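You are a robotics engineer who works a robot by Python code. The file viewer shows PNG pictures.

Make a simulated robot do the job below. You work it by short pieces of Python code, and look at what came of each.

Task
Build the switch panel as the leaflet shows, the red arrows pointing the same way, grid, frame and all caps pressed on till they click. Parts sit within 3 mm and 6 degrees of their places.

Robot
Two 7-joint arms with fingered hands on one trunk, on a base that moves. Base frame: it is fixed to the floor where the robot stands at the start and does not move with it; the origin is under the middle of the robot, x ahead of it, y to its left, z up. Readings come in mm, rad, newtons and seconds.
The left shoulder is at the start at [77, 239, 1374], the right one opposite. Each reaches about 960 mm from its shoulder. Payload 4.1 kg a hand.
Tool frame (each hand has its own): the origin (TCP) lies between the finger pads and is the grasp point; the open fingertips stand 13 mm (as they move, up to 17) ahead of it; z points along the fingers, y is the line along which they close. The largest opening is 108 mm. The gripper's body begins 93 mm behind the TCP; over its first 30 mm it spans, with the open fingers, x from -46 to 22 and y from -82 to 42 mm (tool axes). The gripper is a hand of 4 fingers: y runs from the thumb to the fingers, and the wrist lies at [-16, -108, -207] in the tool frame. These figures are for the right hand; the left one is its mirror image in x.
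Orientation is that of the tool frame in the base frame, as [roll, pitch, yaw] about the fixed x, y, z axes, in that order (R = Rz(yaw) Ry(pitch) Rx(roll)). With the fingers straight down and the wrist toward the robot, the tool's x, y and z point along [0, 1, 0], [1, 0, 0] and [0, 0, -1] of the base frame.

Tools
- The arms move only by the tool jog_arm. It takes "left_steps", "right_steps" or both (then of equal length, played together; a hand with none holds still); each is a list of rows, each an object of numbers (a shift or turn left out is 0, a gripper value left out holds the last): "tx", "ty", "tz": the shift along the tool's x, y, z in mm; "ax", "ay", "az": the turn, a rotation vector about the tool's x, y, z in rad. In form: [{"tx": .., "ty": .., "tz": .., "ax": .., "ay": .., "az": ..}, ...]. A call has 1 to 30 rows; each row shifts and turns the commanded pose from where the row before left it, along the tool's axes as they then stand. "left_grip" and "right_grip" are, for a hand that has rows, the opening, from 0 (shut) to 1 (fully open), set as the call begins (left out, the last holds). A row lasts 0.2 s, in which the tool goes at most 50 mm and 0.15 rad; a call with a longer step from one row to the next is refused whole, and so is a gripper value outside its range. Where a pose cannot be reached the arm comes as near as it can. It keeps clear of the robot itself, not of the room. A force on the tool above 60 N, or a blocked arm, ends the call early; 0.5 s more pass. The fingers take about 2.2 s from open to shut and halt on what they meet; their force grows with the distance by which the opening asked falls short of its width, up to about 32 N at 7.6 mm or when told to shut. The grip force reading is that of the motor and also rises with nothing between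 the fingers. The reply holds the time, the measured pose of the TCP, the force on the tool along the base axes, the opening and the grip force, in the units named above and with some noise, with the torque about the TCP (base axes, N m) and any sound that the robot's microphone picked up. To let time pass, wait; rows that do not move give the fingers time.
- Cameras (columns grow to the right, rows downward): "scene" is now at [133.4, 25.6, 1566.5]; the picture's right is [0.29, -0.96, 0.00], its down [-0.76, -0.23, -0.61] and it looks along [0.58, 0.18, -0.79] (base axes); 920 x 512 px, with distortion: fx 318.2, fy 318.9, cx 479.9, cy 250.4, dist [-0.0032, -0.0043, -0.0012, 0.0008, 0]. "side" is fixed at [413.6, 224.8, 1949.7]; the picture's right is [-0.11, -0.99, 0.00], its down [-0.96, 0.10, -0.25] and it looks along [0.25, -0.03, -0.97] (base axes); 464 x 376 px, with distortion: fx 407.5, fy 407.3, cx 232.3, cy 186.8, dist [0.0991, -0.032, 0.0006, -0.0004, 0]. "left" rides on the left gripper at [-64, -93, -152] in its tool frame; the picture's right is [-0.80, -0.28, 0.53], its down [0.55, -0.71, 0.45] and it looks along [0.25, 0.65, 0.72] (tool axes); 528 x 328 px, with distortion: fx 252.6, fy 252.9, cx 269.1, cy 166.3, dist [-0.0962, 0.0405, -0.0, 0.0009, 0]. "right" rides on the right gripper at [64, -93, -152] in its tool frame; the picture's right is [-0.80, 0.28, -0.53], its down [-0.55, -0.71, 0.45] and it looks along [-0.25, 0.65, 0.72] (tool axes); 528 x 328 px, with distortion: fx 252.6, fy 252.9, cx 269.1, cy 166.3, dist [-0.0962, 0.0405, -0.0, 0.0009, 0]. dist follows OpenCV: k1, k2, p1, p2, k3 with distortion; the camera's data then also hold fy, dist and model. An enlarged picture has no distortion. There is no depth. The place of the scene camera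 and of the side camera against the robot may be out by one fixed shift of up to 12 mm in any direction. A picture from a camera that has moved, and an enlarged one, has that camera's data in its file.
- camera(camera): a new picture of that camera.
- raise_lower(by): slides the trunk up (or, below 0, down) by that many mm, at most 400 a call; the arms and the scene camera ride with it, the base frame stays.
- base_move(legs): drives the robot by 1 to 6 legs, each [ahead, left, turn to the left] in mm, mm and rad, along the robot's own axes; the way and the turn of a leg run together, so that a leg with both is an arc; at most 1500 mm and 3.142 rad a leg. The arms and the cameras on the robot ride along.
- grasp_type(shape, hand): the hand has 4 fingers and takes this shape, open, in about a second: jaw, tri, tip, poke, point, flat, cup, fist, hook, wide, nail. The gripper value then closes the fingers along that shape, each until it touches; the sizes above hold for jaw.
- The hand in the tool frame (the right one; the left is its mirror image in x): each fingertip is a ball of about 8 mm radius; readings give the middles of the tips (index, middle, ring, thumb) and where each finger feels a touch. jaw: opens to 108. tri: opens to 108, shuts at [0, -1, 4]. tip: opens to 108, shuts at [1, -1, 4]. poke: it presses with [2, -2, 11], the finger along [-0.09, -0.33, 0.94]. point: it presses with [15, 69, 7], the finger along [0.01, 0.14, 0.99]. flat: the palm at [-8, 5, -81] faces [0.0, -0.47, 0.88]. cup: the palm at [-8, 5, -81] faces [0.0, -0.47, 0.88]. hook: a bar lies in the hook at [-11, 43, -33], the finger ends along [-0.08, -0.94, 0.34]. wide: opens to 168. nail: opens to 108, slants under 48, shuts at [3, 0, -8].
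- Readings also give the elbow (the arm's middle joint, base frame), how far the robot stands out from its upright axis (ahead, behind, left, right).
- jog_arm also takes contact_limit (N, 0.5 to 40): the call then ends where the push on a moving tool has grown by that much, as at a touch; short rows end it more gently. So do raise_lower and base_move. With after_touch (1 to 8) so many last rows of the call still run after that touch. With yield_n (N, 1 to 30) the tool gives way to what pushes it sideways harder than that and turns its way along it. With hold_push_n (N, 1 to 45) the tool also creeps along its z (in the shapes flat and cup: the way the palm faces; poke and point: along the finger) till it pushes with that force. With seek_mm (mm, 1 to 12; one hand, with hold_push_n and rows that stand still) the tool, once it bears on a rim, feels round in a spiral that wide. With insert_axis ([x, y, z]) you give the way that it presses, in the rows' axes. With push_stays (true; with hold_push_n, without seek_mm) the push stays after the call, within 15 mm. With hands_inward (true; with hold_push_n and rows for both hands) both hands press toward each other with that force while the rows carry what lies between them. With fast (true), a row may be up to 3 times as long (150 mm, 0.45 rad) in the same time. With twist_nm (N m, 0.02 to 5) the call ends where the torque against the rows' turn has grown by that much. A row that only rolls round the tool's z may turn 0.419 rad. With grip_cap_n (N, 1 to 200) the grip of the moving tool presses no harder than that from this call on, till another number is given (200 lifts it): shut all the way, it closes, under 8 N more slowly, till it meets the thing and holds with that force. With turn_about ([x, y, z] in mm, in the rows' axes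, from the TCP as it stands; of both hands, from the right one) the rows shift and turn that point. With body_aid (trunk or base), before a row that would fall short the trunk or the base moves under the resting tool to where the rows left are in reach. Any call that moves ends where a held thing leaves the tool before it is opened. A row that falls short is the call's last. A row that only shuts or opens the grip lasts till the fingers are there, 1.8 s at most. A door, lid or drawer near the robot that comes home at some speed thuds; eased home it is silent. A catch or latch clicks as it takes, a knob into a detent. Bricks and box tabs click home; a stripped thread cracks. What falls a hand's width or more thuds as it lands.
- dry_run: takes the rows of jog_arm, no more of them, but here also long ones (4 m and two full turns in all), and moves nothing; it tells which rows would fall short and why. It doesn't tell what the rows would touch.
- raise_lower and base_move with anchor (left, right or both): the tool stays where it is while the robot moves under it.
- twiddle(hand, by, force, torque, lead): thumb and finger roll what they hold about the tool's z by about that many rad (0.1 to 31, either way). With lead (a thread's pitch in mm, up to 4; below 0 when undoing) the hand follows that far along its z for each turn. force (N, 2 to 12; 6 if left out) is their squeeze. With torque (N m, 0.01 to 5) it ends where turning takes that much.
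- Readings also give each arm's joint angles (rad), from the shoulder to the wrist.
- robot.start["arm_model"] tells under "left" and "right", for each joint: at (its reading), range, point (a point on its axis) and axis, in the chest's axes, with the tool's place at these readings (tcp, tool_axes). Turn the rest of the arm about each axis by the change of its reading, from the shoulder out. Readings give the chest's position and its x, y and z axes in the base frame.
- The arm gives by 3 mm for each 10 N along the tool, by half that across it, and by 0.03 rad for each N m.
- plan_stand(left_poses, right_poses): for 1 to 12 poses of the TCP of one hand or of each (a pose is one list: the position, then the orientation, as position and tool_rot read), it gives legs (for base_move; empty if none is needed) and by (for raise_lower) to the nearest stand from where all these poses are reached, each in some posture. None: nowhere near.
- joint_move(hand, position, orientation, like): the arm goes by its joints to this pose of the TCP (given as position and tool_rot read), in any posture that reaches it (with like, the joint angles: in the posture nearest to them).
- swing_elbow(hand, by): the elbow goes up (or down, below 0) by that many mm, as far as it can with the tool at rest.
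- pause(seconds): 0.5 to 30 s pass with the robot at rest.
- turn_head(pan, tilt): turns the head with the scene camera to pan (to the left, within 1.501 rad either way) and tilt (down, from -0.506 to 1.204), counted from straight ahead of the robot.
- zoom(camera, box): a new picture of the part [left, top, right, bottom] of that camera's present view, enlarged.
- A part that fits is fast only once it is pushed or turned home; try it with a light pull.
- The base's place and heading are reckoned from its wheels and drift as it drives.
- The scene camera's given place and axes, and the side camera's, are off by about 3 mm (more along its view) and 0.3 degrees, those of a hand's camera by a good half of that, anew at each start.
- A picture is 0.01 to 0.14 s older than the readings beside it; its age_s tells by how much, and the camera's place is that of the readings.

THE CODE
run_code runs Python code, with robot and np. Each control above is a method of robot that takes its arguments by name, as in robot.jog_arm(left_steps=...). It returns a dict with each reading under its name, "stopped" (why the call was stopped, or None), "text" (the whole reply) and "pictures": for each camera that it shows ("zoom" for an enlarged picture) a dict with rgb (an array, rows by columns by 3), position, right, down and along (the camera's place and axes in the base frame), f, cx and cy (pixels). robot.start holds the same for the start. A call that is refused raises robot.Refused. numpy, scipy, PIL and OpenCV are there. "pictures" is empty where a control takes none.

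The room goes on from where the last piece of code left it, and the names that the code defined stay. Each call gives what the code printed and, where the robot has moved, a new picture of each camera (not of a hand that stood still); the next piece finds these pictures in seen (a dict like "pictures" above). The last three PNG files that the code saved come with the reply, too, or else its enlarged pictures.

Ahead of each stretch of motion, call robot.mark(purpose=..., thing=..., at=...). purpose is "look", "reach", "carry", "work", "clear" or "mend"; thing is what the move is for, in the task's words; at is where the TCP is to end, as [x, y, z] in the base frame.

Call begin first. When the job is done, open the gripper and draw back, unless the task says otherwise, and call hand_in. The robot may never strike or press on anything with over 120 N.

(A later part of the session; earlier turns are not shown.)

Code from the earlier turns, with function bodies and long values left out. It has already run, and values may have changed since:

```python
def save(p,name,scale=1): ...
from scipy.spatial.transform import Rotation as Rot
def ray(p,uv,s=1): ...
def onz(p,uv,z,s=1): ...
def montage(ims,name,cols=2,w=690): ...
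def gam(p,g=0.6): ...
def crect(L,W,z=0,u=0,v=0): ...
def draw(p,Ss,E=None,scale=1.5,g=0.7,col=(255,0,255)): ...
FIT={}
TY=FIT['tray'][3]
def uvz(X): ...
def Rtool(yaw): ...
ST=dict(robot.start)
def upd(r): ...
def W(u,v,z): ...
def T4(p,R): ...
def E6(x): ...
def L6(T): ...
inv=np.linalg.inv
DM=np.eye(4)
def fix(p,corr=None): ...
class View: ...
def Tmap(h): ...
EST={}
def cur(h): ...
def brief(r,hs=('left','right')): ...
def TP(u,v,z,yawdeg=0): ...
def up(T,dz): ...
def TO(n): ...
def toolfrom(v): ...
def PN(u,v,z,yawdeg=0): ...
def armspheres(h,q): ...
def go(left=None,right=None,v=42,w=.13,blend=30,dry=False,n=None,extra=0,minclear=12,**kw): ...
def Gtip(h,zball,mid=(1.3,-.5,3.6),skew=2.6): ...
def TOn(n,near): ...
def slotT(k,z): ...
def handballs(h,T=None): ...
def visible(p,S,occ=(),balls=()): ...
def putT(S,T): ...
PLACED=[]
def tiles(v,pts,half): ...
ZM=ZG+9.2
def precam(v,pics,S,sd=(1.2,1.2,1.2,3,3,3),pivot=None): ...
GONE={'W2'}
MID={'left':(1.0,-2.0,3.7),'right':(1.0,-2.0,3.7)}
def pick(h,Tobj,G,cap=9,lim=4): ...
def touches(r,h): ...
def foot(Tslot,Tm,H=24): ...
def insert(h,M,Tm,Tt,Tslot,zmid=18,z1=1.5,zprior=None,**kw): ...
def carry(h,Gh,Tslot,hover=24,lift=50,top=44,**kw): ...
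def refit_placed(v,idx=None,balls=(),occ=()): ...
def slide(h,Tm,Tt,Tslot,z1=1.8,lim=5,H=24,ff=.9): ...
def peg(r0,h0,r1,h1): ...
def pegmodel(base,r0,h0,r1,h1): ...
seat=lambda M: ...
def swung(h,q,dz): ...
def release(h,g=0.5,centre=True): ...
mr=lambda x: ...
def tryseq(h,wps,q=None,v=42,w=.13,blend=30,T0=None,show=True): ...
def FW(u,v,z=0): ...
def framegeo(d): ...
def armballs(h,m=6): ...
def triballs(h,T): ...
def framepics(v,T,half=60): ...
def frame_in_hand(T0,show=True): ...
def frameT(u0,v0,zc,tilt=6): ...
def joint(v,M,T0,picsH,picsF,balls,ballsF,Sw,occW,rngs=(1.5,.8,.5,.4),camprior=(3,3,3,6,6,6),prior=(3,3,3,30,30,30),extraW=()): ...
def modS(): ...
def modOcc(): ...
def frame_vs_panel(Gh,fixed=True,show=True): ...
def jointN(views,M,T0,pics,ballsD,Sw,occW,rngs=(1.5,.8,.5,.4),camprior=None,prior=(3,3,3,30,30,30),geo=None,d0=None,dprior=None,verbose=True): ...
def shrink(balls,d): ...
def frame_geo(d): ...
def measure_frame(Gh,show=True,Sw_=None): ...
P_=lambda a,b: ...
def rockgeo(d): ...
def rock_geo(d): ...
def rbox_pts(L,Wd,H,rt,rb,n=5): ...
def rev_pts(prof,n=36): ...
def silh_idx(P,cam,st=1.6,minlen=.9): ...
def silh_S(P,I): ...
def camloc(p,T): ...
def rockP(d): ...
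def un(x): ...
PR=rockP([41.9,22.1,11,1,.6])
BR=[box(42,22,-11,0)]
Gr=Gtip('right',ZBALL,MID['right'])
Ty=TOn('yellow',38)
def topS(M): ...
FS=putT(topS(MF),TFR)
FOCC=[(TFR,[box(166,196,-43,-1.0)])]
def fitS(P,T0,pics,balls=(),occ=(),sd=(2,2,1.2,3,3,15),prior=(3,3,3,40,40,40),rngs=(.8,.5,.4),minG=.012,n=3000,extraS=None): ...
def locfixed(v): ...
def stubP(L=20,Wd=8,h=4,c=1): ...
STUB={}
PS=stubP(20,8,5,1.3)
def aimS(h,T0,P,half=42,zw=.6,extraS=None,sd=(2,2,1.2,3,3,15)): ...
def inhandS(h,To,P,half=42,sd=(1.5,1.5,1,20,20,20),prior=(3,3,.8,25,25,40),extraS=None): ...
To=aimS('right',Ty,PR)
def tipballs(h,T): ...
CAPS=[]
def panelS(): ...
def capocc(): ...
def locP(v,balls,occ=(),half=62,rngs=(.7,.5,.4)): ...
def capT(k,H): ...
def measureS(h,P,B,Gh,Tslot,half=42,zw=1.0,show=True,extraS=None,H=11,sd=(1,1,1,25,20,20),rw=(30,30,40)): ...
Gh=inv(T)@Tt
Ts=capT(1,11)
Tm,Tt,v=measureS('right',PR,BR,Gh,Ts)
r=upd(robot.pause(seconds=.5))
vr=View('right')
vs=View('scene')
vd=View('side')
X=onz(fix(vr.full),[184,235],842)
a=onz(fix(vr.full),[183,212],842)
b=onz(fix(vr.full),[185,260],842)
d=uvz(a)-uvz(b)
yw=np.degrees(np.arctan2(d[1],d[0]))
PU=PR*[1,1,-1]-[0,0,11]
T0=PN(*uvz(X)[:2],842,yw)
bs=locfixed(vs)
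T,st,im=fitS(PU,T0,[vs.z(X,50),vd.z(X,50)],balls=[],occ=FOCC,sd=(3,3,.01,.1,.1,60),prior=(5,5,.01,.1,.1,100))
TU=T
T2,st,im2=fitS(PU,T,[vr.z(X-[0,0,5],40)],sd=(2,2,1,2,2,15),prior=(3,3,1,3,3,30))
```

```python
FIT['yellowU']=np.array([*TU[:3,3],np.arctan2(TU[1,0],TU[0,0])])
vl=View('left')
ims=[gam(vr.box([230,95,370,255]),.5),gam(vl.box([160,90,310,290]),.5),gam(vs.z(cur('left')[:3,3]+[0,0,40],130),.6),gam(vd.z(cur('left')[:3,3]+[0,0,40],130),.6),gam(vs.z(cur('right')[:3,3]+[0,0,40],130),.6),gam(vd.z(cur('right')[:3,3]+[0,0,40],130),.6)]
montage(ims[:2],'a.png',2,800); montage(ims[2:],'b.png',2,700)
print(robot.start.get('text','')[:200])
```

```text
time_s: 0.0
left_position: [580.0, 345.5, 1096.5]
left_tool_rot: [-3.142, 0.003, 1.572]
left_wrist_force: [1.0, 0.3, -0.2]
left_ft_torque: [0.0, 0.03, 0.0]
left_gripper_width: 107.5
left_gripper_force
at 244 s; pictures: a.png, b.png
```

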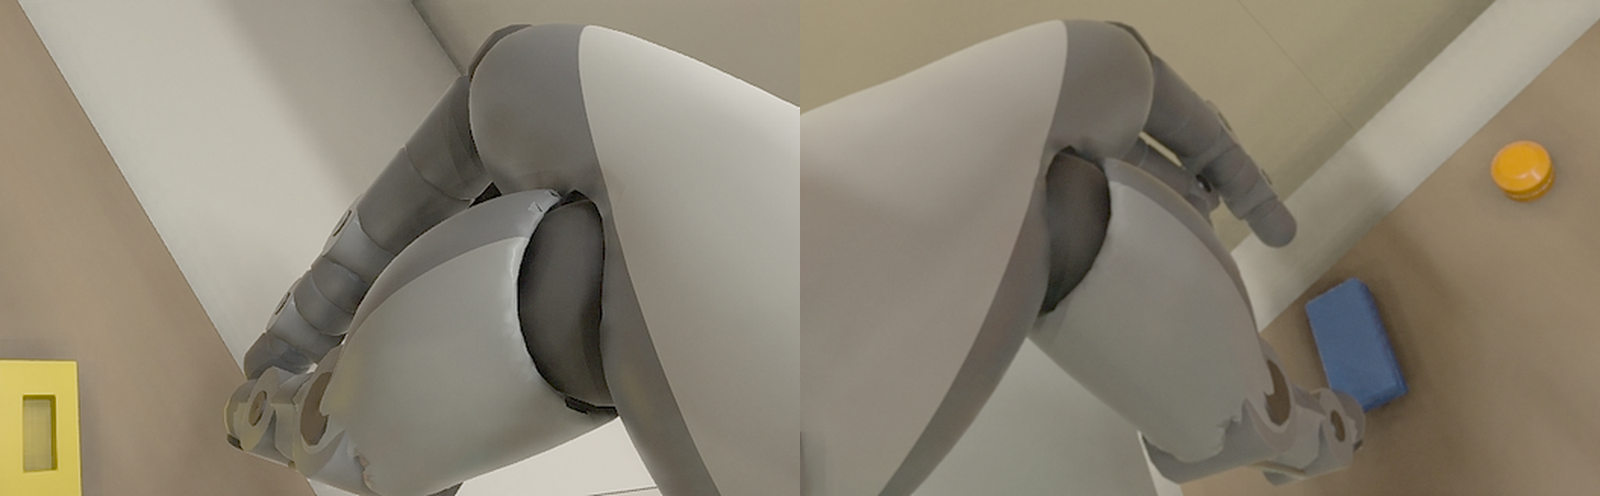

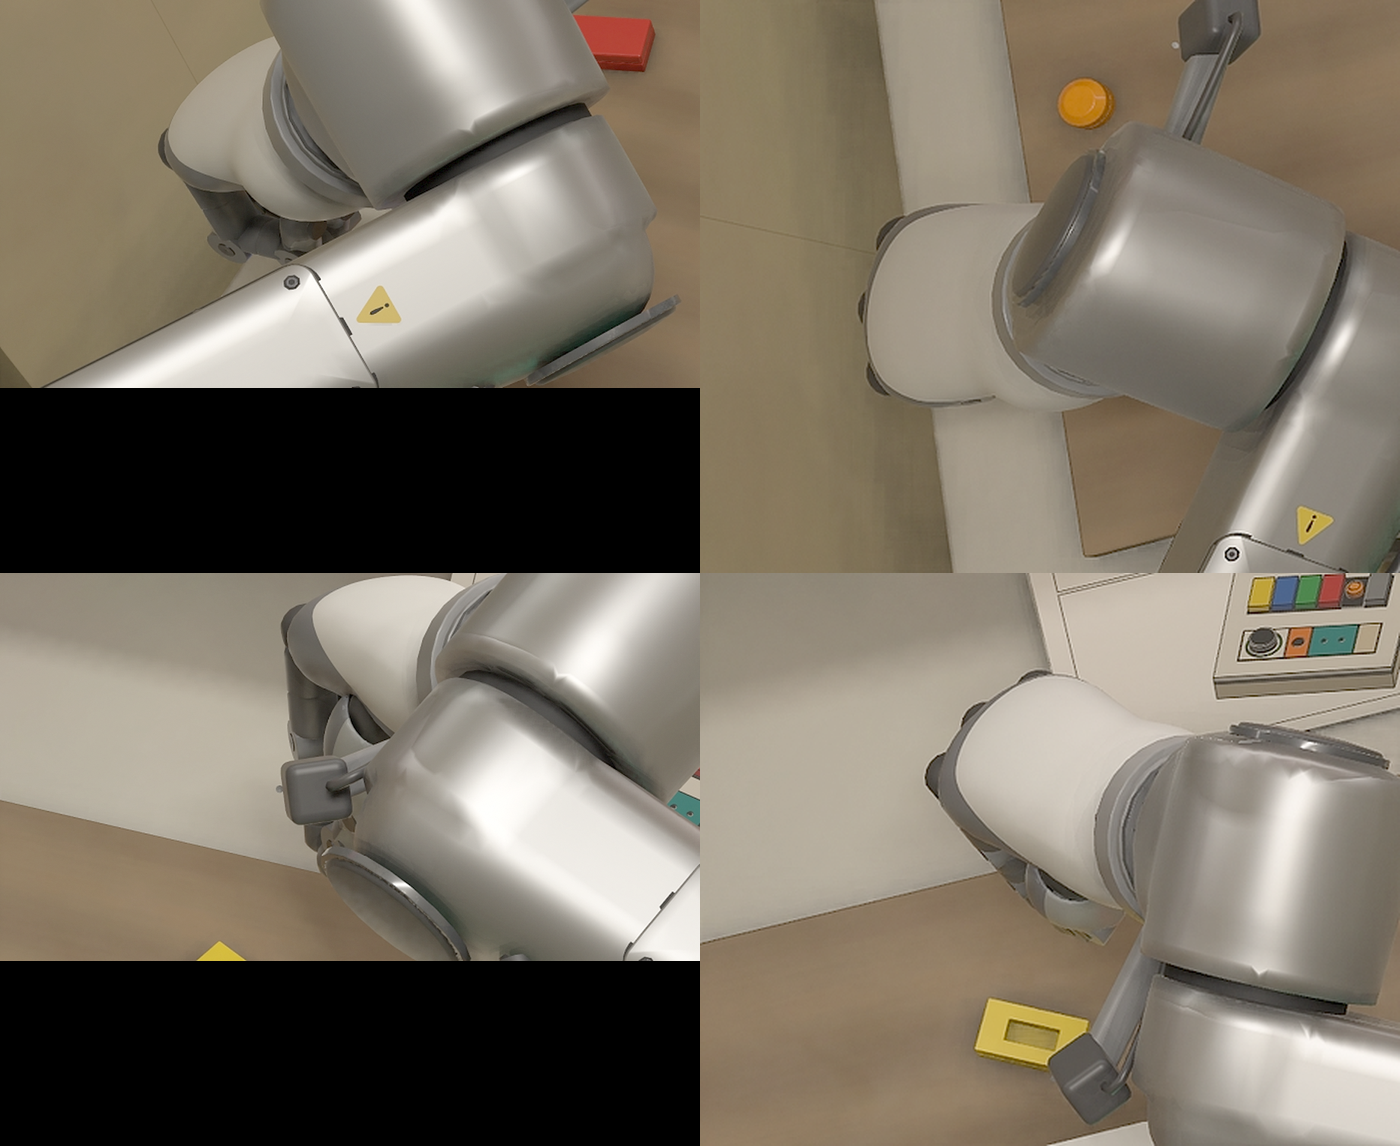

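```python
p=vs.z(cur('left')[:3,3]+[0,0,40],130); Tl=toolfrom(vl); s_=700/p['rgb'].shape[1]
for nm,uv,xp in (('ring PIP',(225,248),37),('ring MCP',(165,150),40),('ring DIP',(295,240),36)):
    o,d=ray(fix(p),np.array(uv)/s_); o=(inv(Tl)@np.append(o,1))[:3]; d=Tl[:3,:3].T@d; print(nm,(o+d*(xp-o[0])/d[0]).round(0),'ray dir',d.round(2))
p=vd.z(cur('right')[:3,3]+[0,0,40],130); p2=vs.z(cur('right')[:3,3]+[0,0,40],130); Tr_=toolfrom(vr)
o1,d1=ray(fix(p),np.array([1090-700,1080-573])/(700/p['rgb'].shape[1])); o2,d2=ray(fix(p2),np.array([315,790-573])/(700/p2['rgb'].shape[1]))
t=np.linalg.lstsq(np.stack([d1,-d2],1),o2-o1,rcond=None)[0]; print('camera housing',(inv(Tr_)@np.append((o1+d1*t[0]+o2+d2*t[1])/2,1))[:3].round(),np.linalg.norm(o1+d1*t[0]-o2-d2*t[1]))
```

```text
ring PIP [ 37.  37. -21.] ray dir [-0.27  0.6   0.75]
ring MCP [ 40.  32. -87.] ray dir [-0.29  0.63  0.72]
ring DIP [ 36. -13. -59.] ray dir [-0.29  0.58  0.76]
camera housing [  68. -103. -163.] 0.6293208359599273
at 244 s; pictures: 1173_zoom.png, 1174_zoom.png, 1175_zoom.png
```

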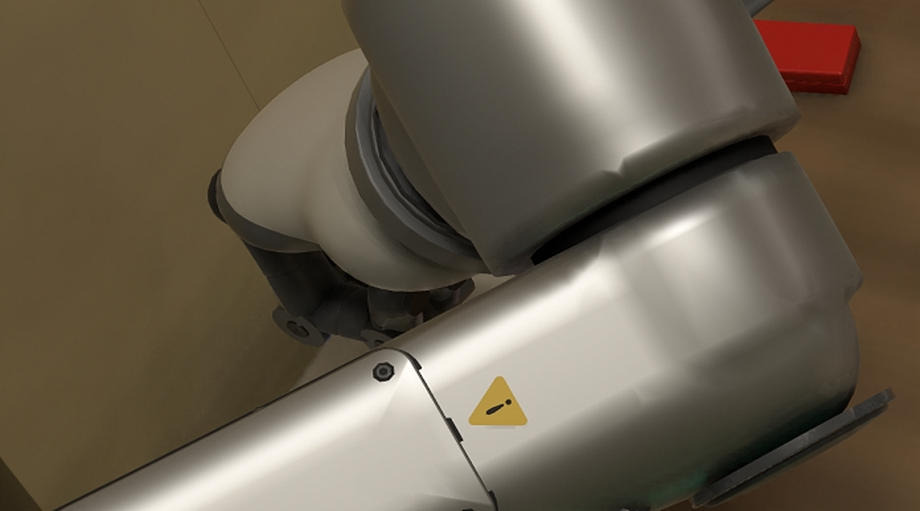

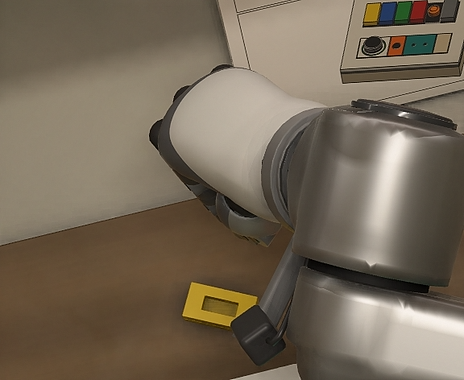

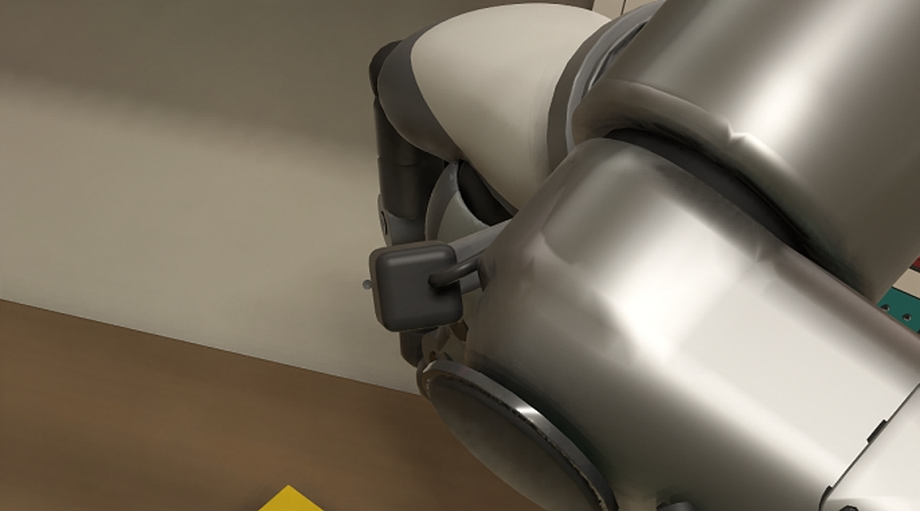

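```python
def Ry_(a): return Rot.from_rotvec([0,np.radians(a),0]).as_matrix()
def tilted(h,P,yaw,camtilt,mid=None):
    """tool pose with the pinch's middle at P (uvz); camtilt>0: camera side down"""
    sg=1 if h=='right' else -1; m=np.array(mid if mid is not None else (0.6*sg,-1.5,5.5))
    R=Rtool(TY+np.radians(yaw))@Ry_(-sg*camtilt); return T4(W(*P)-R@m,R)
def handsph(h,T):
    sg=1 if h=='right' else -1
    L=[((0,18,5.5),8),((0,-20,4.5),8),((0,-24,-15),13),((10,-40,-60),24),((-29,34,-25),13),((-10,34,-22),13),((-28,5,-45),11),((-30,32,-80),16),((-22,-15,-100),30),((-16,-55,-145),45),((68,-103,-163),21)]
    return np.array([uvz((T@[c[0]*sg,c[1],c[2],1])[:3]) for c,_ in L]),np.array([r_ for _,r_ in L])
OB={'board':([-128,-550,0],[480,540,831]),'panel':([-90,-104,0],[90,104,883])}
def lowclear(h,T,q):
    C,r_=handsph(h,T); C2,r2=armspheres(h,q); C=np.concatenate([C[2:],C2[:-5]]); r_=np.concatenate([r_[2:],r2[:-5]]); out={}
    for n,(a,b) in OB.items():
        d=np.linalg.norm(np.maximum(0,np.maximum(np.array(a)-C,C-np.array(b))),axis=1)-r_; out[n]=(round(d.min()),int(d.argmin()))
    return out
T_=tilted('left',(144.5,85.7,840),-28,30); print('check sign: camera at',handsph('left',T_)[0][-1].round())
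ql=np.array([0.52,0.45,-1.15,1.75,-0.1,-1.4,1.4]); T1=TP(36,37.5,915,2.6)
ql=tryseq('left',[up(cur('left'),50),T1])
Tp=tilted('left',(144.5,85.7,840),-28,-28); qp=tryseq('left',[up(Tp,60),Tp],ql,T0=T1); print(lowclear('left',Tp,qp))
for P in ((90,290),(120,220),(40,330)):
  for yaw in (-60,-28,0,30):
    Tr=tilted('left',(*P,865),yaw,66); print(P,yaw,end=' '); q=tryseq('left',[up(Tp,50),up(Tr,30),Tr],qp,T0=Tp); print('     ',lowclear('left',Tr,q))
```

```text
check sign: camera at [-12.   7. 952.]
13 rows err 0.0 jm 0.12 {'leftwall': 40} [ 0.53  0.41 -1.1   1.87  0.03 -1.53  1.32] elbow [-230.  344. 1070.]
9 rows err 0.0 jm 0.54 {'leftwall': 45, 'jamb': 48, 'leaflet0': 60, 'leaflet1': 68} [ 0.72  0.59 -1.06  1.32  1.3  -0.56  0.26] elbow [-174.  396. 1144.]
{'board': (9, 2), 'panel': (17, 1)}
(90, 290) -60 17 rows err 0.0 jm 0.73 {'leftwall': 33, 'jamb': 24, 'leaflet0': 65, 'leaflet1': 69} [ 0.11  0.71 -0.8   1.53 -1.1  -0.45  0.59] elbow [-384.  469. 1072.]
      {'board': (20, 8), 'panel': (116, 5)}
(90, 290) -28 16 rows err 0.0 jm 0.62 {'leftwall': 35, 'jamb': 31, 'leaflet0': 66, 'leaflet1': 69} [ 0.49  0.66 -1.35  1.52 -0.6  -1.36  0.75] elbow [-259.  434. 1098.]
      {'board': (20, 8), 'panel': (49, 21)}
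(90, 290) 0 17 rows err 0.0 jm 0.20 {'leftwall': 38, 'jamb': 40, 'leaflet0': 65, 'leaflet1': 69} [ 0.7   0.48 -1.48  1.32 -0.17 -1.78  0.95] elbow [-187.  357. 1109.]
      {'board': (20, 8), 'panel': (-16, 8)}
(90, 290) 30 18 rows err 1.5 jm 0.02 {'leftwall': 40, 'jamb': 46, 'leaflet0': 66, 'leaflet1': 69} [ 0.88  0.26 -1.54  0.89  0.36 -1.92  1.17] elbow [-138.  263. 1134.]
      {'board': (20, 8), 'panel': (-18, 8)}
(120, 220) -60 17 rows err 0.0 jm 0.78 {'leftwall': 38, 'jamb': 36, 'leaflet0': 65, 'leaflet1': 69} [ 0.29  0.65 -1.02  1.48 -0.96 -0.63  0.57] elbow [-319.  442. 1072.]
      {'board': (20, 8), 'panel': (54, 5)}
(120, 220) -28 16 rows err 0.0 jm 0.56 {'leftwall': 41, 'jamb': 45, 'leaflet0': 66, 'leaflet1': 69} [ 0.6   0.51 -1.42  1.39 -0.52 -1.42  0.75] elbow [-216.  374. 1093.]
      {'board': (20, 8), 'panel': (-17, 8)}
(120, 220) 0 17 rows err 0.0 jm 0.20 {'leftwall': 43, 'jamb': 50, 'leaflet0': 65, 'leaflet1': 69} [ 0.79  0.3  -1.53  1.11 -0.07 -1.76  0.96] elbow [-160.  283. 1112.]
      {'board': (20, 8), 'panel': (-21, 8)}
(120, 220) 30 18 rows err 0.2 jm 0.11 {'leftwall': 44, 'jamb': 52, 'shelf': 79, 'leaflet0': 66, 'leaflet1': 69} [ 1.04 -0.09 -2.18  0.35  1.05 -1.65  1.16] elbow [-141.  126. 1152.]
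      {'board': (20, 8), 'panel': (-7, 21)}
(40, 330) -60 17 rows err 0.0 jm 0.65 {'leftwall': 31, 'jamb': 20, 'leaflet0': 65, 'leaflet1': 69} [-0.07  0.74 -0.63  1.6  -1.26 -0.33  0.67] elbow [-450.  481. 1076.]
      {'board': (28, 1), 'panel': (154, 5)}
(40, 330) -28 16 rows err 0.0 jm 0.62 {'leftwall': 33, 'jamb': 23, 'leaflet0': 66, 'leaflet1': 69} [ 0.36  0.77 -1.31  1.64 -0.69 -1.36  0.76] elbow [-306.  473. 1102.]
      {'board': (21, 8), 'panel': (94, 20)}
(40, 330) 0 17 rows err 0.0 jm 0.15 {'leftwall': 33, 'jamb': 29, 'leaflet0': 65, 'leaflet1': 69} [ 0.59  0.6  -1.45  1.49 -0.26 -1.82  0.95] elbow [-224.  406. 1104.]
      {'board': (20, 8), 'panel': (14, 21)}
(40, 330) 30 18 rows err 29.9 jm 0.02 {'leftwall': 35, 'jamb': 38, 'leaflet0': 66, 'leaflet1': 69} [ 0.84  0.45 -1.6   1.23  0.41 -1.99  1.31] elbow [-147.  337. 1142.]
      {'board': (20, 8), 'panel': (-3, 8)}
at 244 s; pictures: none, as the robot has not moved
```

```python
vs=View('scene'); vd=View('side'); X=W(2,-406,840)
montage([gam(vs.z(X,45),.5),gam(vd.z(X,45),.5)],'a.png',2,750)
q=np.array(ST['right_joint angles']); T0=cur('right')
for y in (-10,-30,-50):
    print(y,end=' '); tryseq('right',[TP(120,-150,915,0),TP(2,-406,895,y),TP(2,-406,848,y)])
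```

```text
-10 15 rows err 0.0 jm 0.53 {'rightwall': -85, 'shelf': 80, 'leaflet1': 69, 'leaflet2': 64, 'leaflet3': 72} [ 0.02  0.9  -0.6   1.86  0.18 -0.93  1.04] elbow [-415. -529. 1120.]
-30 15 rows err 0.0 jm 0.54 {'rightwall': -51, 'shelf': 80, 'leaflet1': 69, 'leaflet2': 64, 'leaflet3': 72} [ 0.03  0.77 -0.56  1.85  0.03 -1.2   1.29] elbow [-411. -495. 1086.]
-50 15 rows err 0.0 jm 0.46 {'rightwall': -8, 'shelf': 80, 'leaflet1': 69, 'leaflet2': 64, 'leaflet3': 72} [ 0.07  0.63 -0.52  1.8  -0.07 -1.46  1.49] elbow [-395. -454. 1056.]
at 244 s; pictures: a.png
```

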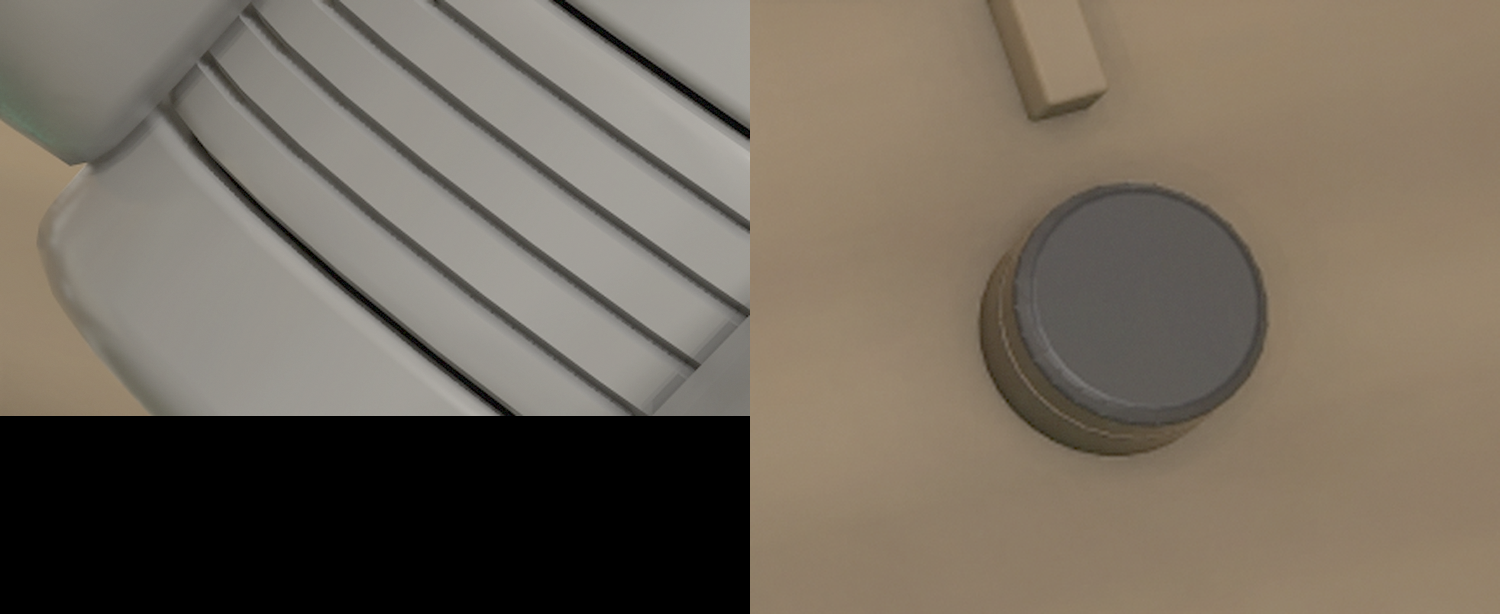

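```python
def knobP(d): r_,H,cr,ch=d; return rev_pts([(r_-.3,-H),(r_,-H+.3),(r_,-ch),(r_-cr,0)],32)
p=vd.z(X,45); best=[]
for H in (13,14,15,16,17,18,19,20):
    for r_ in (14.5,15,15.5):
        T0=PN(2,-406,831+H,0); T,st,im=fitS(knobP((r_,H,1.8,1.8)),T0,[p],sd=(2.5,2.5,.01,.1,.1,.1),prior=(9,9,.01,.1,.1,.1),n=400,minG=.008); best.append((st[0][2],-st[0][1],H,r_,uvz(T[:3,3]).round(1).tolist()))
print(sorted(best)[:5])
q=np.array(ST['right_joint angles']); T0=cur('right')
for dz in (-30,-50,-70):
    qq,d=swung('right',q,dz); print('swing',dz,round(d),qq.round(2))
    for y in (-30,-50):
        print('  ',y,end=' '); q2=tryseq('right',[TP(120,-150,915,0),TP(2,-406,895,y),TP(2,-406,851,y)],qq); print('      back:',end=' '); tryseq('right',[TP(2,-406,915,y),TP(-36,50,915,0),TP(-36,50,895,0)],q2,T0=TP(2,-406,851,y))
```

```text
[(0.05, -69, 15, 15, [1.1, -406.0, 846.0]), (0.05, -62, 13, 15, [1.1, -406.0, 844.0]), (0.08, -53, 13, 15.5, [1.7, -406.2, 844.0]), (0.09, -69, 14, 15, [1.2, -406.1, 845.0]), (0.09, -67, 17, 14.5, [0.7, -405.6, 848.0])]
swing -30 -31 [ 0.69  0.13 -0.8   1.34  0.33 -1.08  0.43]
   -30 15 rows err 0.0 jm 0.55 {'rightwall': 14, 'shelf': 80, 'leaflet1': 69, 'leaflet2': 64, 'leaflet3': 72} [-0.03  0.55 -0.34  1.84 -0.03 -1.24  1.02] elbow [-430. -433. 1040.]
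      back: 15 rows err 0.0 jm 0.40 {'rightwall': 10} [ 0.25  0.04 -1.    1.77 -0.34 -1.55  1.05] elbow [-336. -224. 1004.]
   -50 15 rows err 0.0 jm 0.46 {'rightwall': 61, 'shelf': 80, 'leaflet1': 69, 'leaflet2': 64, 'leaflet3': 72} [ 0.02  0.42 -0.3   1.78 -0.2  -1.45  1.24] elbow [-410. -388. 1019.]
      back: 15 rows err 0.0 jm 0.36 {'rightwall': 62} [ 0.24  0.02 -0.98  1.77 -0.35 -1.54  1.02] elbow [-342. -219. 1003.]
swing -50 -51 [ 0.6  -0.03 -0.57  1.31  0.2  -1.14  0.21]
   -30 15 rows err 0.0 jm 0.39 {'rightwall': 79, 'shelf': 80, 'leaflet1': 69, 'leaflet2': 64, 'leaflet3': 72} [-0.04  0.33 -0.14  1.83 -0.11 -1.25  0.76] elbow [-433. -361. 1007.]
      back: 15 rows err 0.0 jm 0.32 {'rightwall': 79} [ 0.15 -0.08 -0.88  1.74 -0.45 -1.49  0.88] elbow [-375. -186.  999.]
   -50 15 rows err 0.0 jm 0.39 {'shelf': 80, 'leaflet1': 69, 'leaflet2': 64, 'leaflet3': 72} [ 0.02  0.21 -0.1   1.75 -0.33 -1.4   1.01] elbow [-410. -317.  997.]
      back: 15 rows err 0.0 jm 0.30 {} [ 0.14 -0.09 -0.87  1.74 -0.46 -1.48  0.87] elbow [-379. -182.  998.]
swing -70 -55 [ 0.57 -0.17 -0.37  1.28  0.08 -1.17  0.03]
   -30 15 rows err 0.0 jm 0.26 {'rightwall': 79, 'shelf': 80, 'leaflet1': 69, 'leaflet2': 64, 'leaflet3': 72} [-0.02  0.18  0.    1.82 -0.16 -1.24  0.58] elbow [-426. -310.  995.]
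      back: 15 rows err 0.0 jm 0.23 {'rightwall': 79} [ 0.08 -0.15 -0.81  1.73 -0.52 -1.44  0.78] elbow [-398. -159. 1000.]
   -50 15 rows err 0.0 jm 0.26 {'shelf': 80, 'leaflet1': 69, 'leaflet2': 64, 'leaflet3': 72} [ 0.04  0.07  0.04  1.74 -0.41 -1.35  0.86] elbow [-402. -269.  992.]
      back: 15 rows err 0.0 jm 0.23 {} [ 0.08 -0.16 -0.81  1.73 -0.52 -1.43  0.78] elbow [-400. -157. 1000.]
at 244 s; pictures: 1180_zoom.png
```

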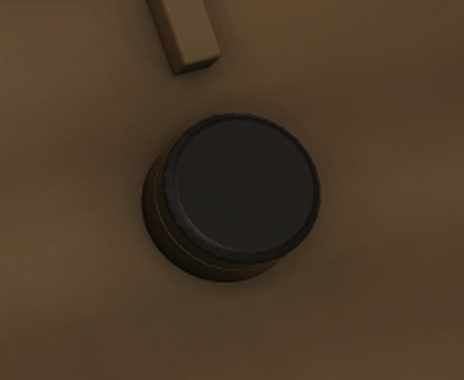

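```python
Tk=PN(1.1,-406,846,-45); Th=up(Tk@Gtip('right',0,MID['right']),32)
robot.mark(purpose='reach',thing='black knob',at=list((DM@Th)[:3,3]))
r=upd(robot.swing_elbow(hand='right',by=-48)); brief(r,['right']); EST.pop('right',None)
r=go(right=[TP(125,-150,915,-2),up(Th,16),Th],blend=[90,14],right_grip=.43,grip_cap_n=200,extra=1,minclear=40)
```

```text
right uvz [168.4  49.9 910.2] yaw 31.8 tilt [0. 0.] F [-0.3  0.1  0.1] Tq [0.01, 0.0, -0.03] w 0.0 gf 11.0 elbow [-200. -204. 1074.] 
   tips [[7.8, 2.3, 4.1], [-9.3, -3.5, -61.4], [-26.7, -6.1, -69.1], [1.1, -6.5, 2.8]] q [0.632, 0.035, -0.654, 1.323, 0.255, -1.124, 0.291]
t 245.2 stopped None [] chest z 1371.7
14 rows; clear {'-err': 0, 'rightwall': 80, 'shelf': 79, 'leaflet1': 68, 'leaflet2': 64, 'leaflet3': 72} {'right': ([0.02, 0.31, -0.16, 1.85, -0.24, -1.48, 1.03], [-408.0, -352.0, 1007.0])} 
right reading - plan (tool axes) [ 2.2  0.9  1.3 -2.3  1.  -3.2]
right uvz [   5.1 -406.2  880.4] yaw -47.4 tilt [ 0. -0.] F [ 0.7  0.2 -0.3] Tq [0.0, -0.02, -0.04] w 45.6 gf 0.1 elbow [-410. -377. 1016.] 
   tips [[0.2, 31.4, 3.6], [-9.2, -4.0, -51.4], [-26.5, -7.8, -59.9], [-3.5, -32.5, 2.3]] q [0.019, 0.394, -0.241, 1.864, -0.195, -1.491, 1.129]
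t 249.0 stopped None ["right joints allow a turn about the tool's z of: [2.967, -4.712]"] chest z 1371.9
at 249 s; pictures: scene, right, side
```

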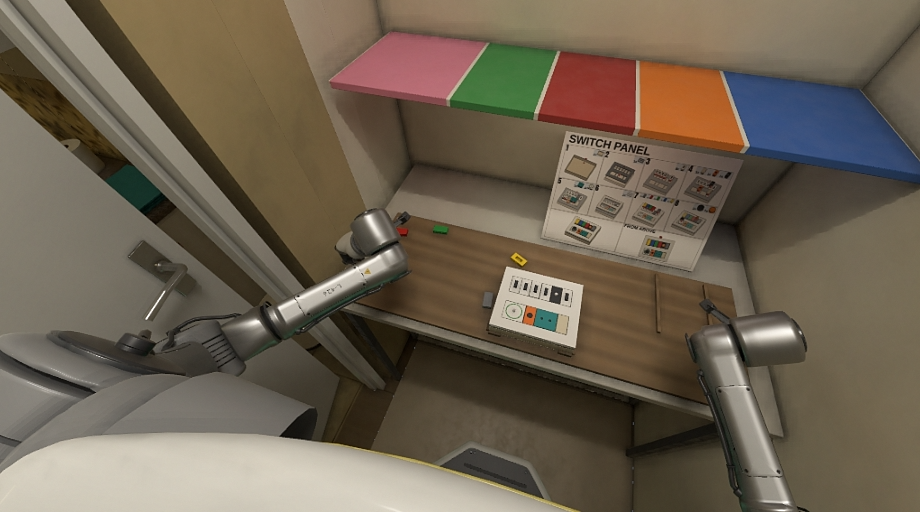

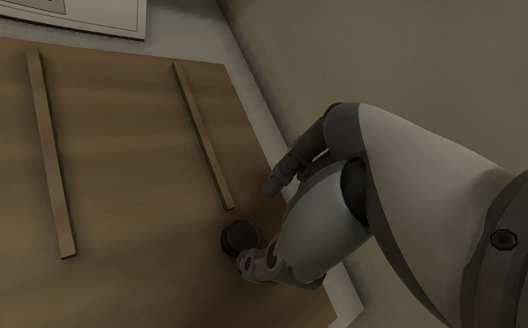

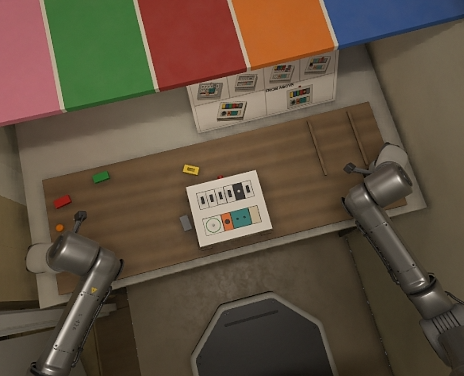

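```python
def Gdeep(h,zball=-.5,pitch=-1.3):
    G=Gtip(h,zball,MID[h]); sg=1 if h=='left' else -1; m=np.array(MID[h])*[sg,1,1]
    return G@T4(m,np.eye(3))@T4([0,0,0],Rot.from_rotvec([np.radians(pitch),0,0]).as_matrix())@T4(-m,np.eye(3))
def deeppick(h,To,G,cap=10,over=2.0,lim=2.5,rise=.5):
    Tp=To@G; d=cur(h)[2,3]-Tp[2,3]
    r=go(**{h:[up(Tp,d*.6),up(Tp,4),up(Tp,-over)]},v=8,blend=[6,1],contact_limit=lim); z=Tmap(h)[2,3]; print('touched' if r['stopped'] else 'no touch',round(z,1),touches(r,h))
    assert z<Tp[2,3]+3,'stopped high'
    r=upd(robot.jog_arm(**{h+'_steps':[{'tz':-rise if r['stopped'] else 0},{'tz':0}],h+'_grip':0},grip_cap_n=cap)); EST.pop(h,None)
    if r[h+'_gripper_force']<cap*.8: r=upd(robot.jog_arm(**{h+'_steps':[{'tz':0}],h+'_grip':0}))
    brief(r,[h]); return r
def aimS(h,T0,P,half=42,zw=.6,extraS=None,sd=(2,2,1.2,3,3,15)):
    v=View(h); Tt=toolfrom(v); T,st,im=fitS(P,T0,[v.z(T0[:3,3]-[0,0,5],half)],balls=tipballs(h,Tt),sd=sd,prior=(3,3,zw,2,2,30),extraS=extraS)
    e=L6(inv(T0)@T); print('seen - map',e.round(2),st,'cam-reading',L6(inv(Tmap(h))@Tt).round(1)); EST[h]=Tt; save(im[0],'c.png'); e[3:5]=0; return T0@E6(e)
def inhandS(h,To,P,half=42,sd=(1.5,1.5,.7,8,8,20),prior=(3,3,.3,8,8,40),extraS=None):
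    v=View(h); Tt=toolfrom(v); T,st,im=fitS(P,To,[v.z(To[:3,3]-[0,0,5],half)],balls=tipballs(h,Tt),sd=sd,prior=prior,extraS=extraS)
    print('moved by the grip',L6(inv(To)@T).round(1),'part in tool',(inv(Tt)@T)[:3,3],st); save(im[0],'b.png'); EST[h]=Tt; return inv(T)@Tt
Tb=TOn('blue',75); GD=Gdeep('left')
robot.mark(purpose='reach',thing='blue rocker',at=list((DM@Tb@GD)[:3,3]))
To=aimS('left',Tb,PR,zw=.3)
r=deeppick('left',To,GD)
Gh=inhandS('left',To,PR)
```

```text
seen - map [-0.3  -1.21  0.41 -0.29  0.17 -0.54] [('left', 68, 0.04)] cam-reading [-1.4  0.1 -0.5 -0.2 -2.5 -1.5]
left uvz [-13.6 444.2 846.5] yaw 77.7 tilt [0.   0.02] F [ 0.7 -0.6  0.2] Tq [-0.05, 0.0, 0.0] w 56.0 gf 0.1 elbow [-368.  468. 1075.] 
   tips [[0.3, 35.1, 4.3], [10.2, -4.5, -50.2], [27.1, -7.9, -59.6], [3.3, -34.9, 3.5]] q [0.136, 0.698, -0.588, 1.751, 0.033, -1.719, 1.95]
t 251.2 stopped stopped in row 6 (left hand): the force on the tool changed by as much as was asked; the commanded pose now lies on the row's line, as far along as the tool got ["left joints allow a turn about the tool's z of: [6.283, -0.524]", "stopped in row 6 (left hand): the force on the tool changed by as much as was asked; the commanded pose now lies on the row's line, as far along as the tool got"] chest z 1371.9
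touched 846.5 None
left uvz [-13.7 444.2 846.6] yaw 77.7 tilt [0.   0.02] F [-0.7  0.6  0. ] Tq [0.02, 0.0, -0.02] w 36.7 gf 9.5 elbow [-368.  468. 1075.] 
   tips [[-0.1, 23.7, 4.5], [8.5, -3.4, -57.6], [27.2, -6.9, -66.6], [2.3, -29.4, 3.1]] q [0.136, 0.698, -0.588, 1.751, 0.033, -1.721, 1.951]
t 253.1 stopped None ['left_touch: [[-0.4, 18.6, 4.1], -, -, [1.7, -23.3, 4.0]]', "left joints allow a turn about the tool's z of: [6.283, -0.524]"] chest z 1371.9
moved by the grip [ 0.3 -0.3  0.3 -2.3  3.5  8.6] part in tool [ 2.05 -2.12  3.97] [('left', 53, 0.05)]
at 253 s; pictures: scene, left, side, c.png, b.png
```

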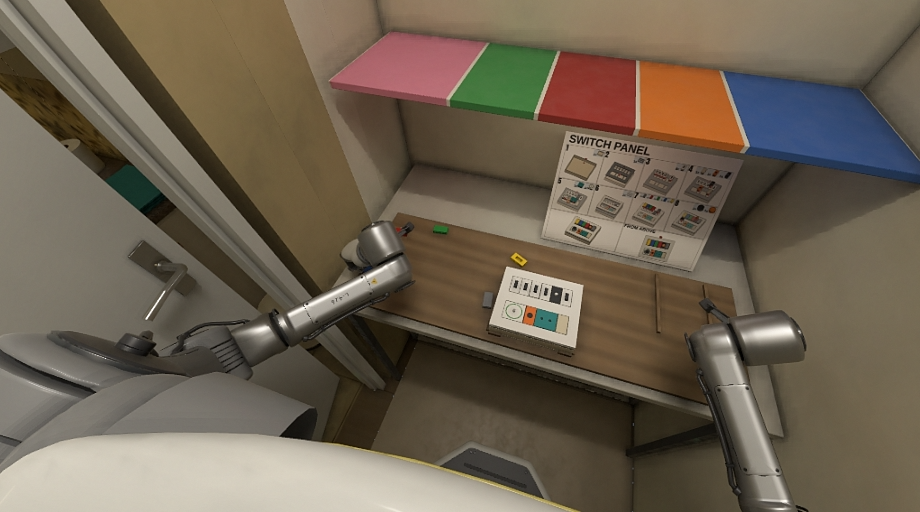

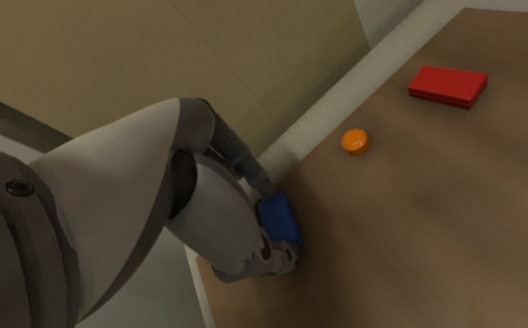

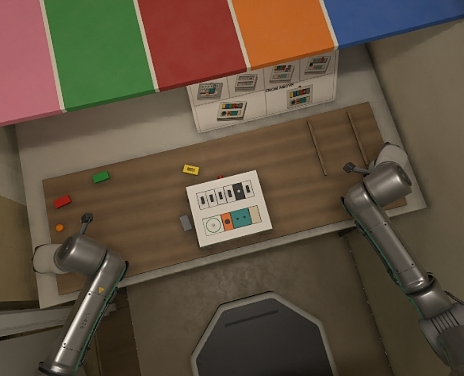

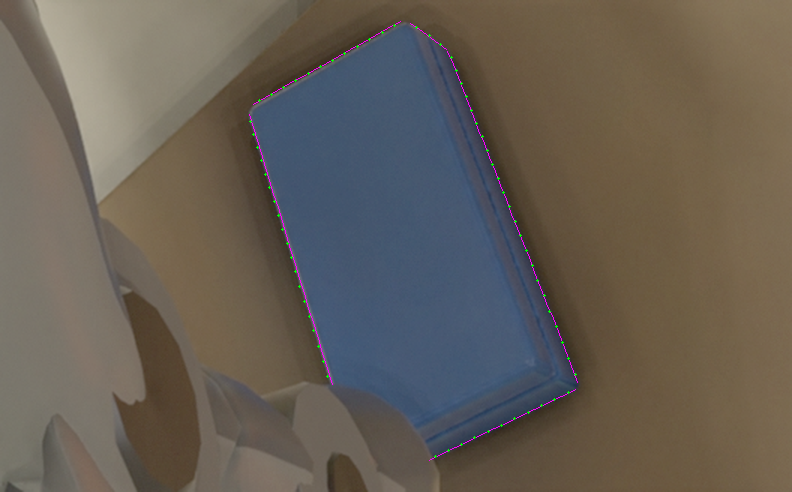

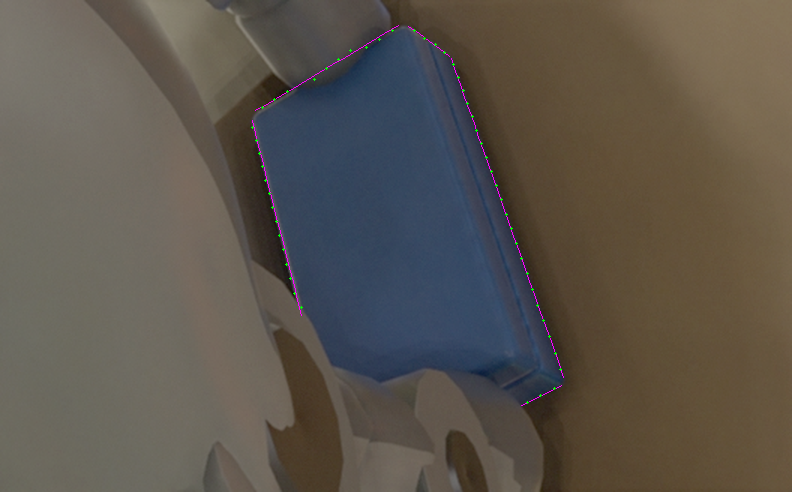

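```python
Ts=capT(2,11)
robot.mark(purpose='carry',thing='blue rocker',at=list((DM@Ts@Gh)[:3,3]))
r=go(left=[up(cur('left'),7)],n=2,extra=5); print(touches(r,'left'))
v=View('left'); Tt=toolfrom(v); T0=Tt@inv(Gh)
T,st,im=fitS(PR,T0,[v.z(T0[:3,3]-[0,0,5],42)],balls=tipballs('left',Tt),sd=(1,1,1,25,20,20),prior=(2,2,1,30,30,40)); print('change in hand',L6(inv(T0)@T).round(2),st); save(im[0],'b.png')
```

```text
left reading - plan (tool axes) [ 2.5 -1.1 -0.3 -0.4  0.8  0.8]
left uvz [-15.  445.2 854.1] yaw 77.7 tilt [0.   0.02] F [-0.2 -0.1 -0.2] Tq [0.01, 0.02, -0.03] w 36.4 gf 9.9 elbow [-368.  471. 1075.] 
   tips [[-0.1, 23.7, 4.5], [9.3, -3.2, -64.2], [28.0, -5.0, -70.6], [2.3, -29.4, 3.1]] q [0.134, 0.703, -0.579, 1.772, 0.037, -1.737, 1.943]
t 255.0 stopped None ['left_mean force: [0.1, 0.06, -0.38]', 'left_touch: [[0.2, 19.4, 3.4], -, -, [2.8, -22.7, 3.3]]', 'right_mean force: [0.11, 0.26, -0.05]', "left joints allow a turn about the tool's z of: [6.283, -0.524]"] chest z 1371.9
[[0.2, 19.4, 3.4], None, None, [2.8, -22.7, 3.3]]
change in hand [-0.73 -0.78  1.44  6.72 47.36  7.8 ] [('left', 52, 0.03)]
at 255 s; pictures: scene, left, side, b.png
```

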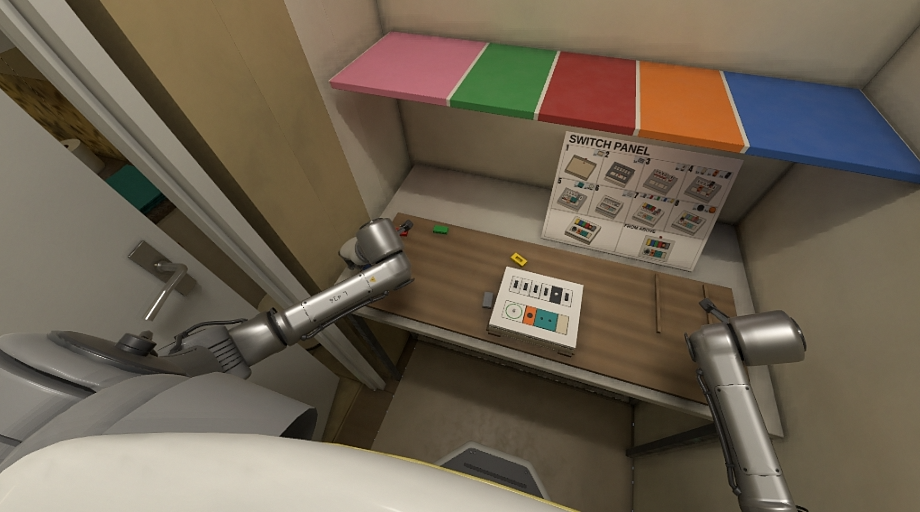

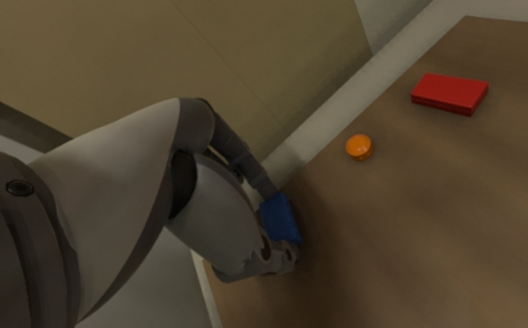

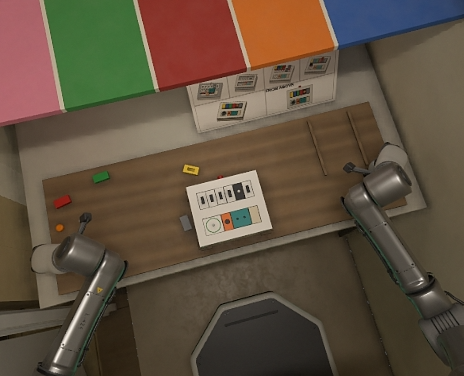

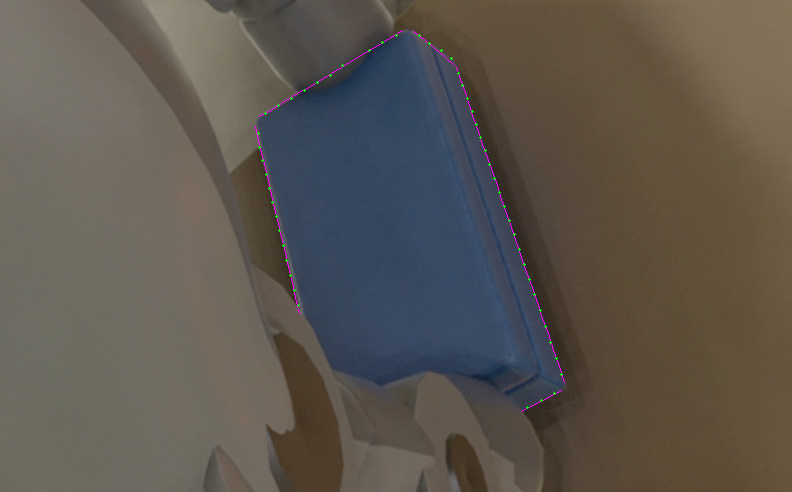

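```python
T,st,im=fitS(PR,T0,[v.z(T0[:3,3]-[0,0,5],42)],balls=tipballs('left',Tt),sd=None,prior=(2,2,.2,4,4,40)); e=L6(inv(T0)@T); print('change in hand',e.round(2),st)
assert np.linalg.norm(e[:3])<.8
def measureS(h,P,B,Gh,Tslot,half=42,zw=.25,show=True,extraS=None,H=11,sd=(.7,.7,.3,6,6,15),rw=(5,5,40)):
    v=View(h); Tt=toolfrom(v); T0=Tt@inv(Gh); pics,S=locP(v,handballs(h,Tt),[(T0,[(a-1,b+1) for a,b in B])]); Tt=toolfrom(v); T0=Tt@inv(Gh)
    T,st,im=fitS(P,T0,[v.z(T0[:3,3]-[0,0,5],half)],balls=tipballs(h,Tt),occ=capocc(),sd=sd,prior=(2,2,zw)+tuple(rw),extraS=extraS)
    print('part vs place',L6(inv(Tslot)@T).round(2),'foot',foot(Tslot,T,H).round(2),st,'change in hand',L6(inv(T0)@T).round(1),'cam-reading',L6(inv(Tmap(h))@Tt).round(1))
    if show: montage([im[0],draw(pics[0],S,scale=1.5,g=.6)],'a.png',2,800)
    return T,Tt,v
GONE.add('blue')
r=carry('left',Gh,Ts,hover=12,lift=52,top=28,v=38,w=.11); print(touches(r,'left'))
assert not r['stopped']
Tm,Tt,v=measureS('left',PR,BR,Gh,Ts)
```

```text
change in hand [-0.43 -0.24  0.07 -1.02  1.2  -8.  ] [('left', 51, 0.05)]
16 rows; clear {'-err': 0, 'leftwall': 42} {'left': ([0.49, 0.39, -1.09, 1.83, -0.04, -1.48, 1.3], [-242.0, 338.0, 1061.0])} 
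left reading - plan (tool axes) [ 0.4 -4.1  0.5 -0.4 -1.2  5.4]
left uvz [ 33.9  36.3 900.9] yaw 2.2 tilt [0.03 0.  ] F [-0.1 -0.3  0.8] Tq [0.02, 0.01, 0.05] w 36.4 gf 10.0 elbow [-230.  352. 1069.] 
   tips [[-0.8, 23.8, 4.7], [9.3, -3.2, -64.2], [28.0, -5.0, -70.6], [2.3, -29.4, 3.1]] q [0.536, 0.429, -1.166, 1.861, -0.009, -1.487, 1.379]
t 259.6 stopped None ['left_touch: [[0.1, 19.2, 4.0], -, -, [2.2, -23.8, 3.3]]', "left joints allow a turn about the tool's z of: [1.571, -1.047]"] chest z 1372.7
[[0.1, 19.2, 4.0], None, None, [2.2, -23.8, 3.3]]
left located [ 0.2 -0.3  0.   0.2  0.4 -0.7] (1061, 0.13, 0.72)
part vs place [ -2.4   -1.67  10.82  -0.38   1.76 -14.9 ] foot [-2.42 -1.68 -0.18] [('left', 54, 0.04)] change in hand [-0.2 -0.3 -0.3 -0.8  3.2 -9.7] cam-reading [-1.6  1.7  0.4 -1.   1.5 -0.2]
at 260 s; pictures: scene, left, side, a.png
```

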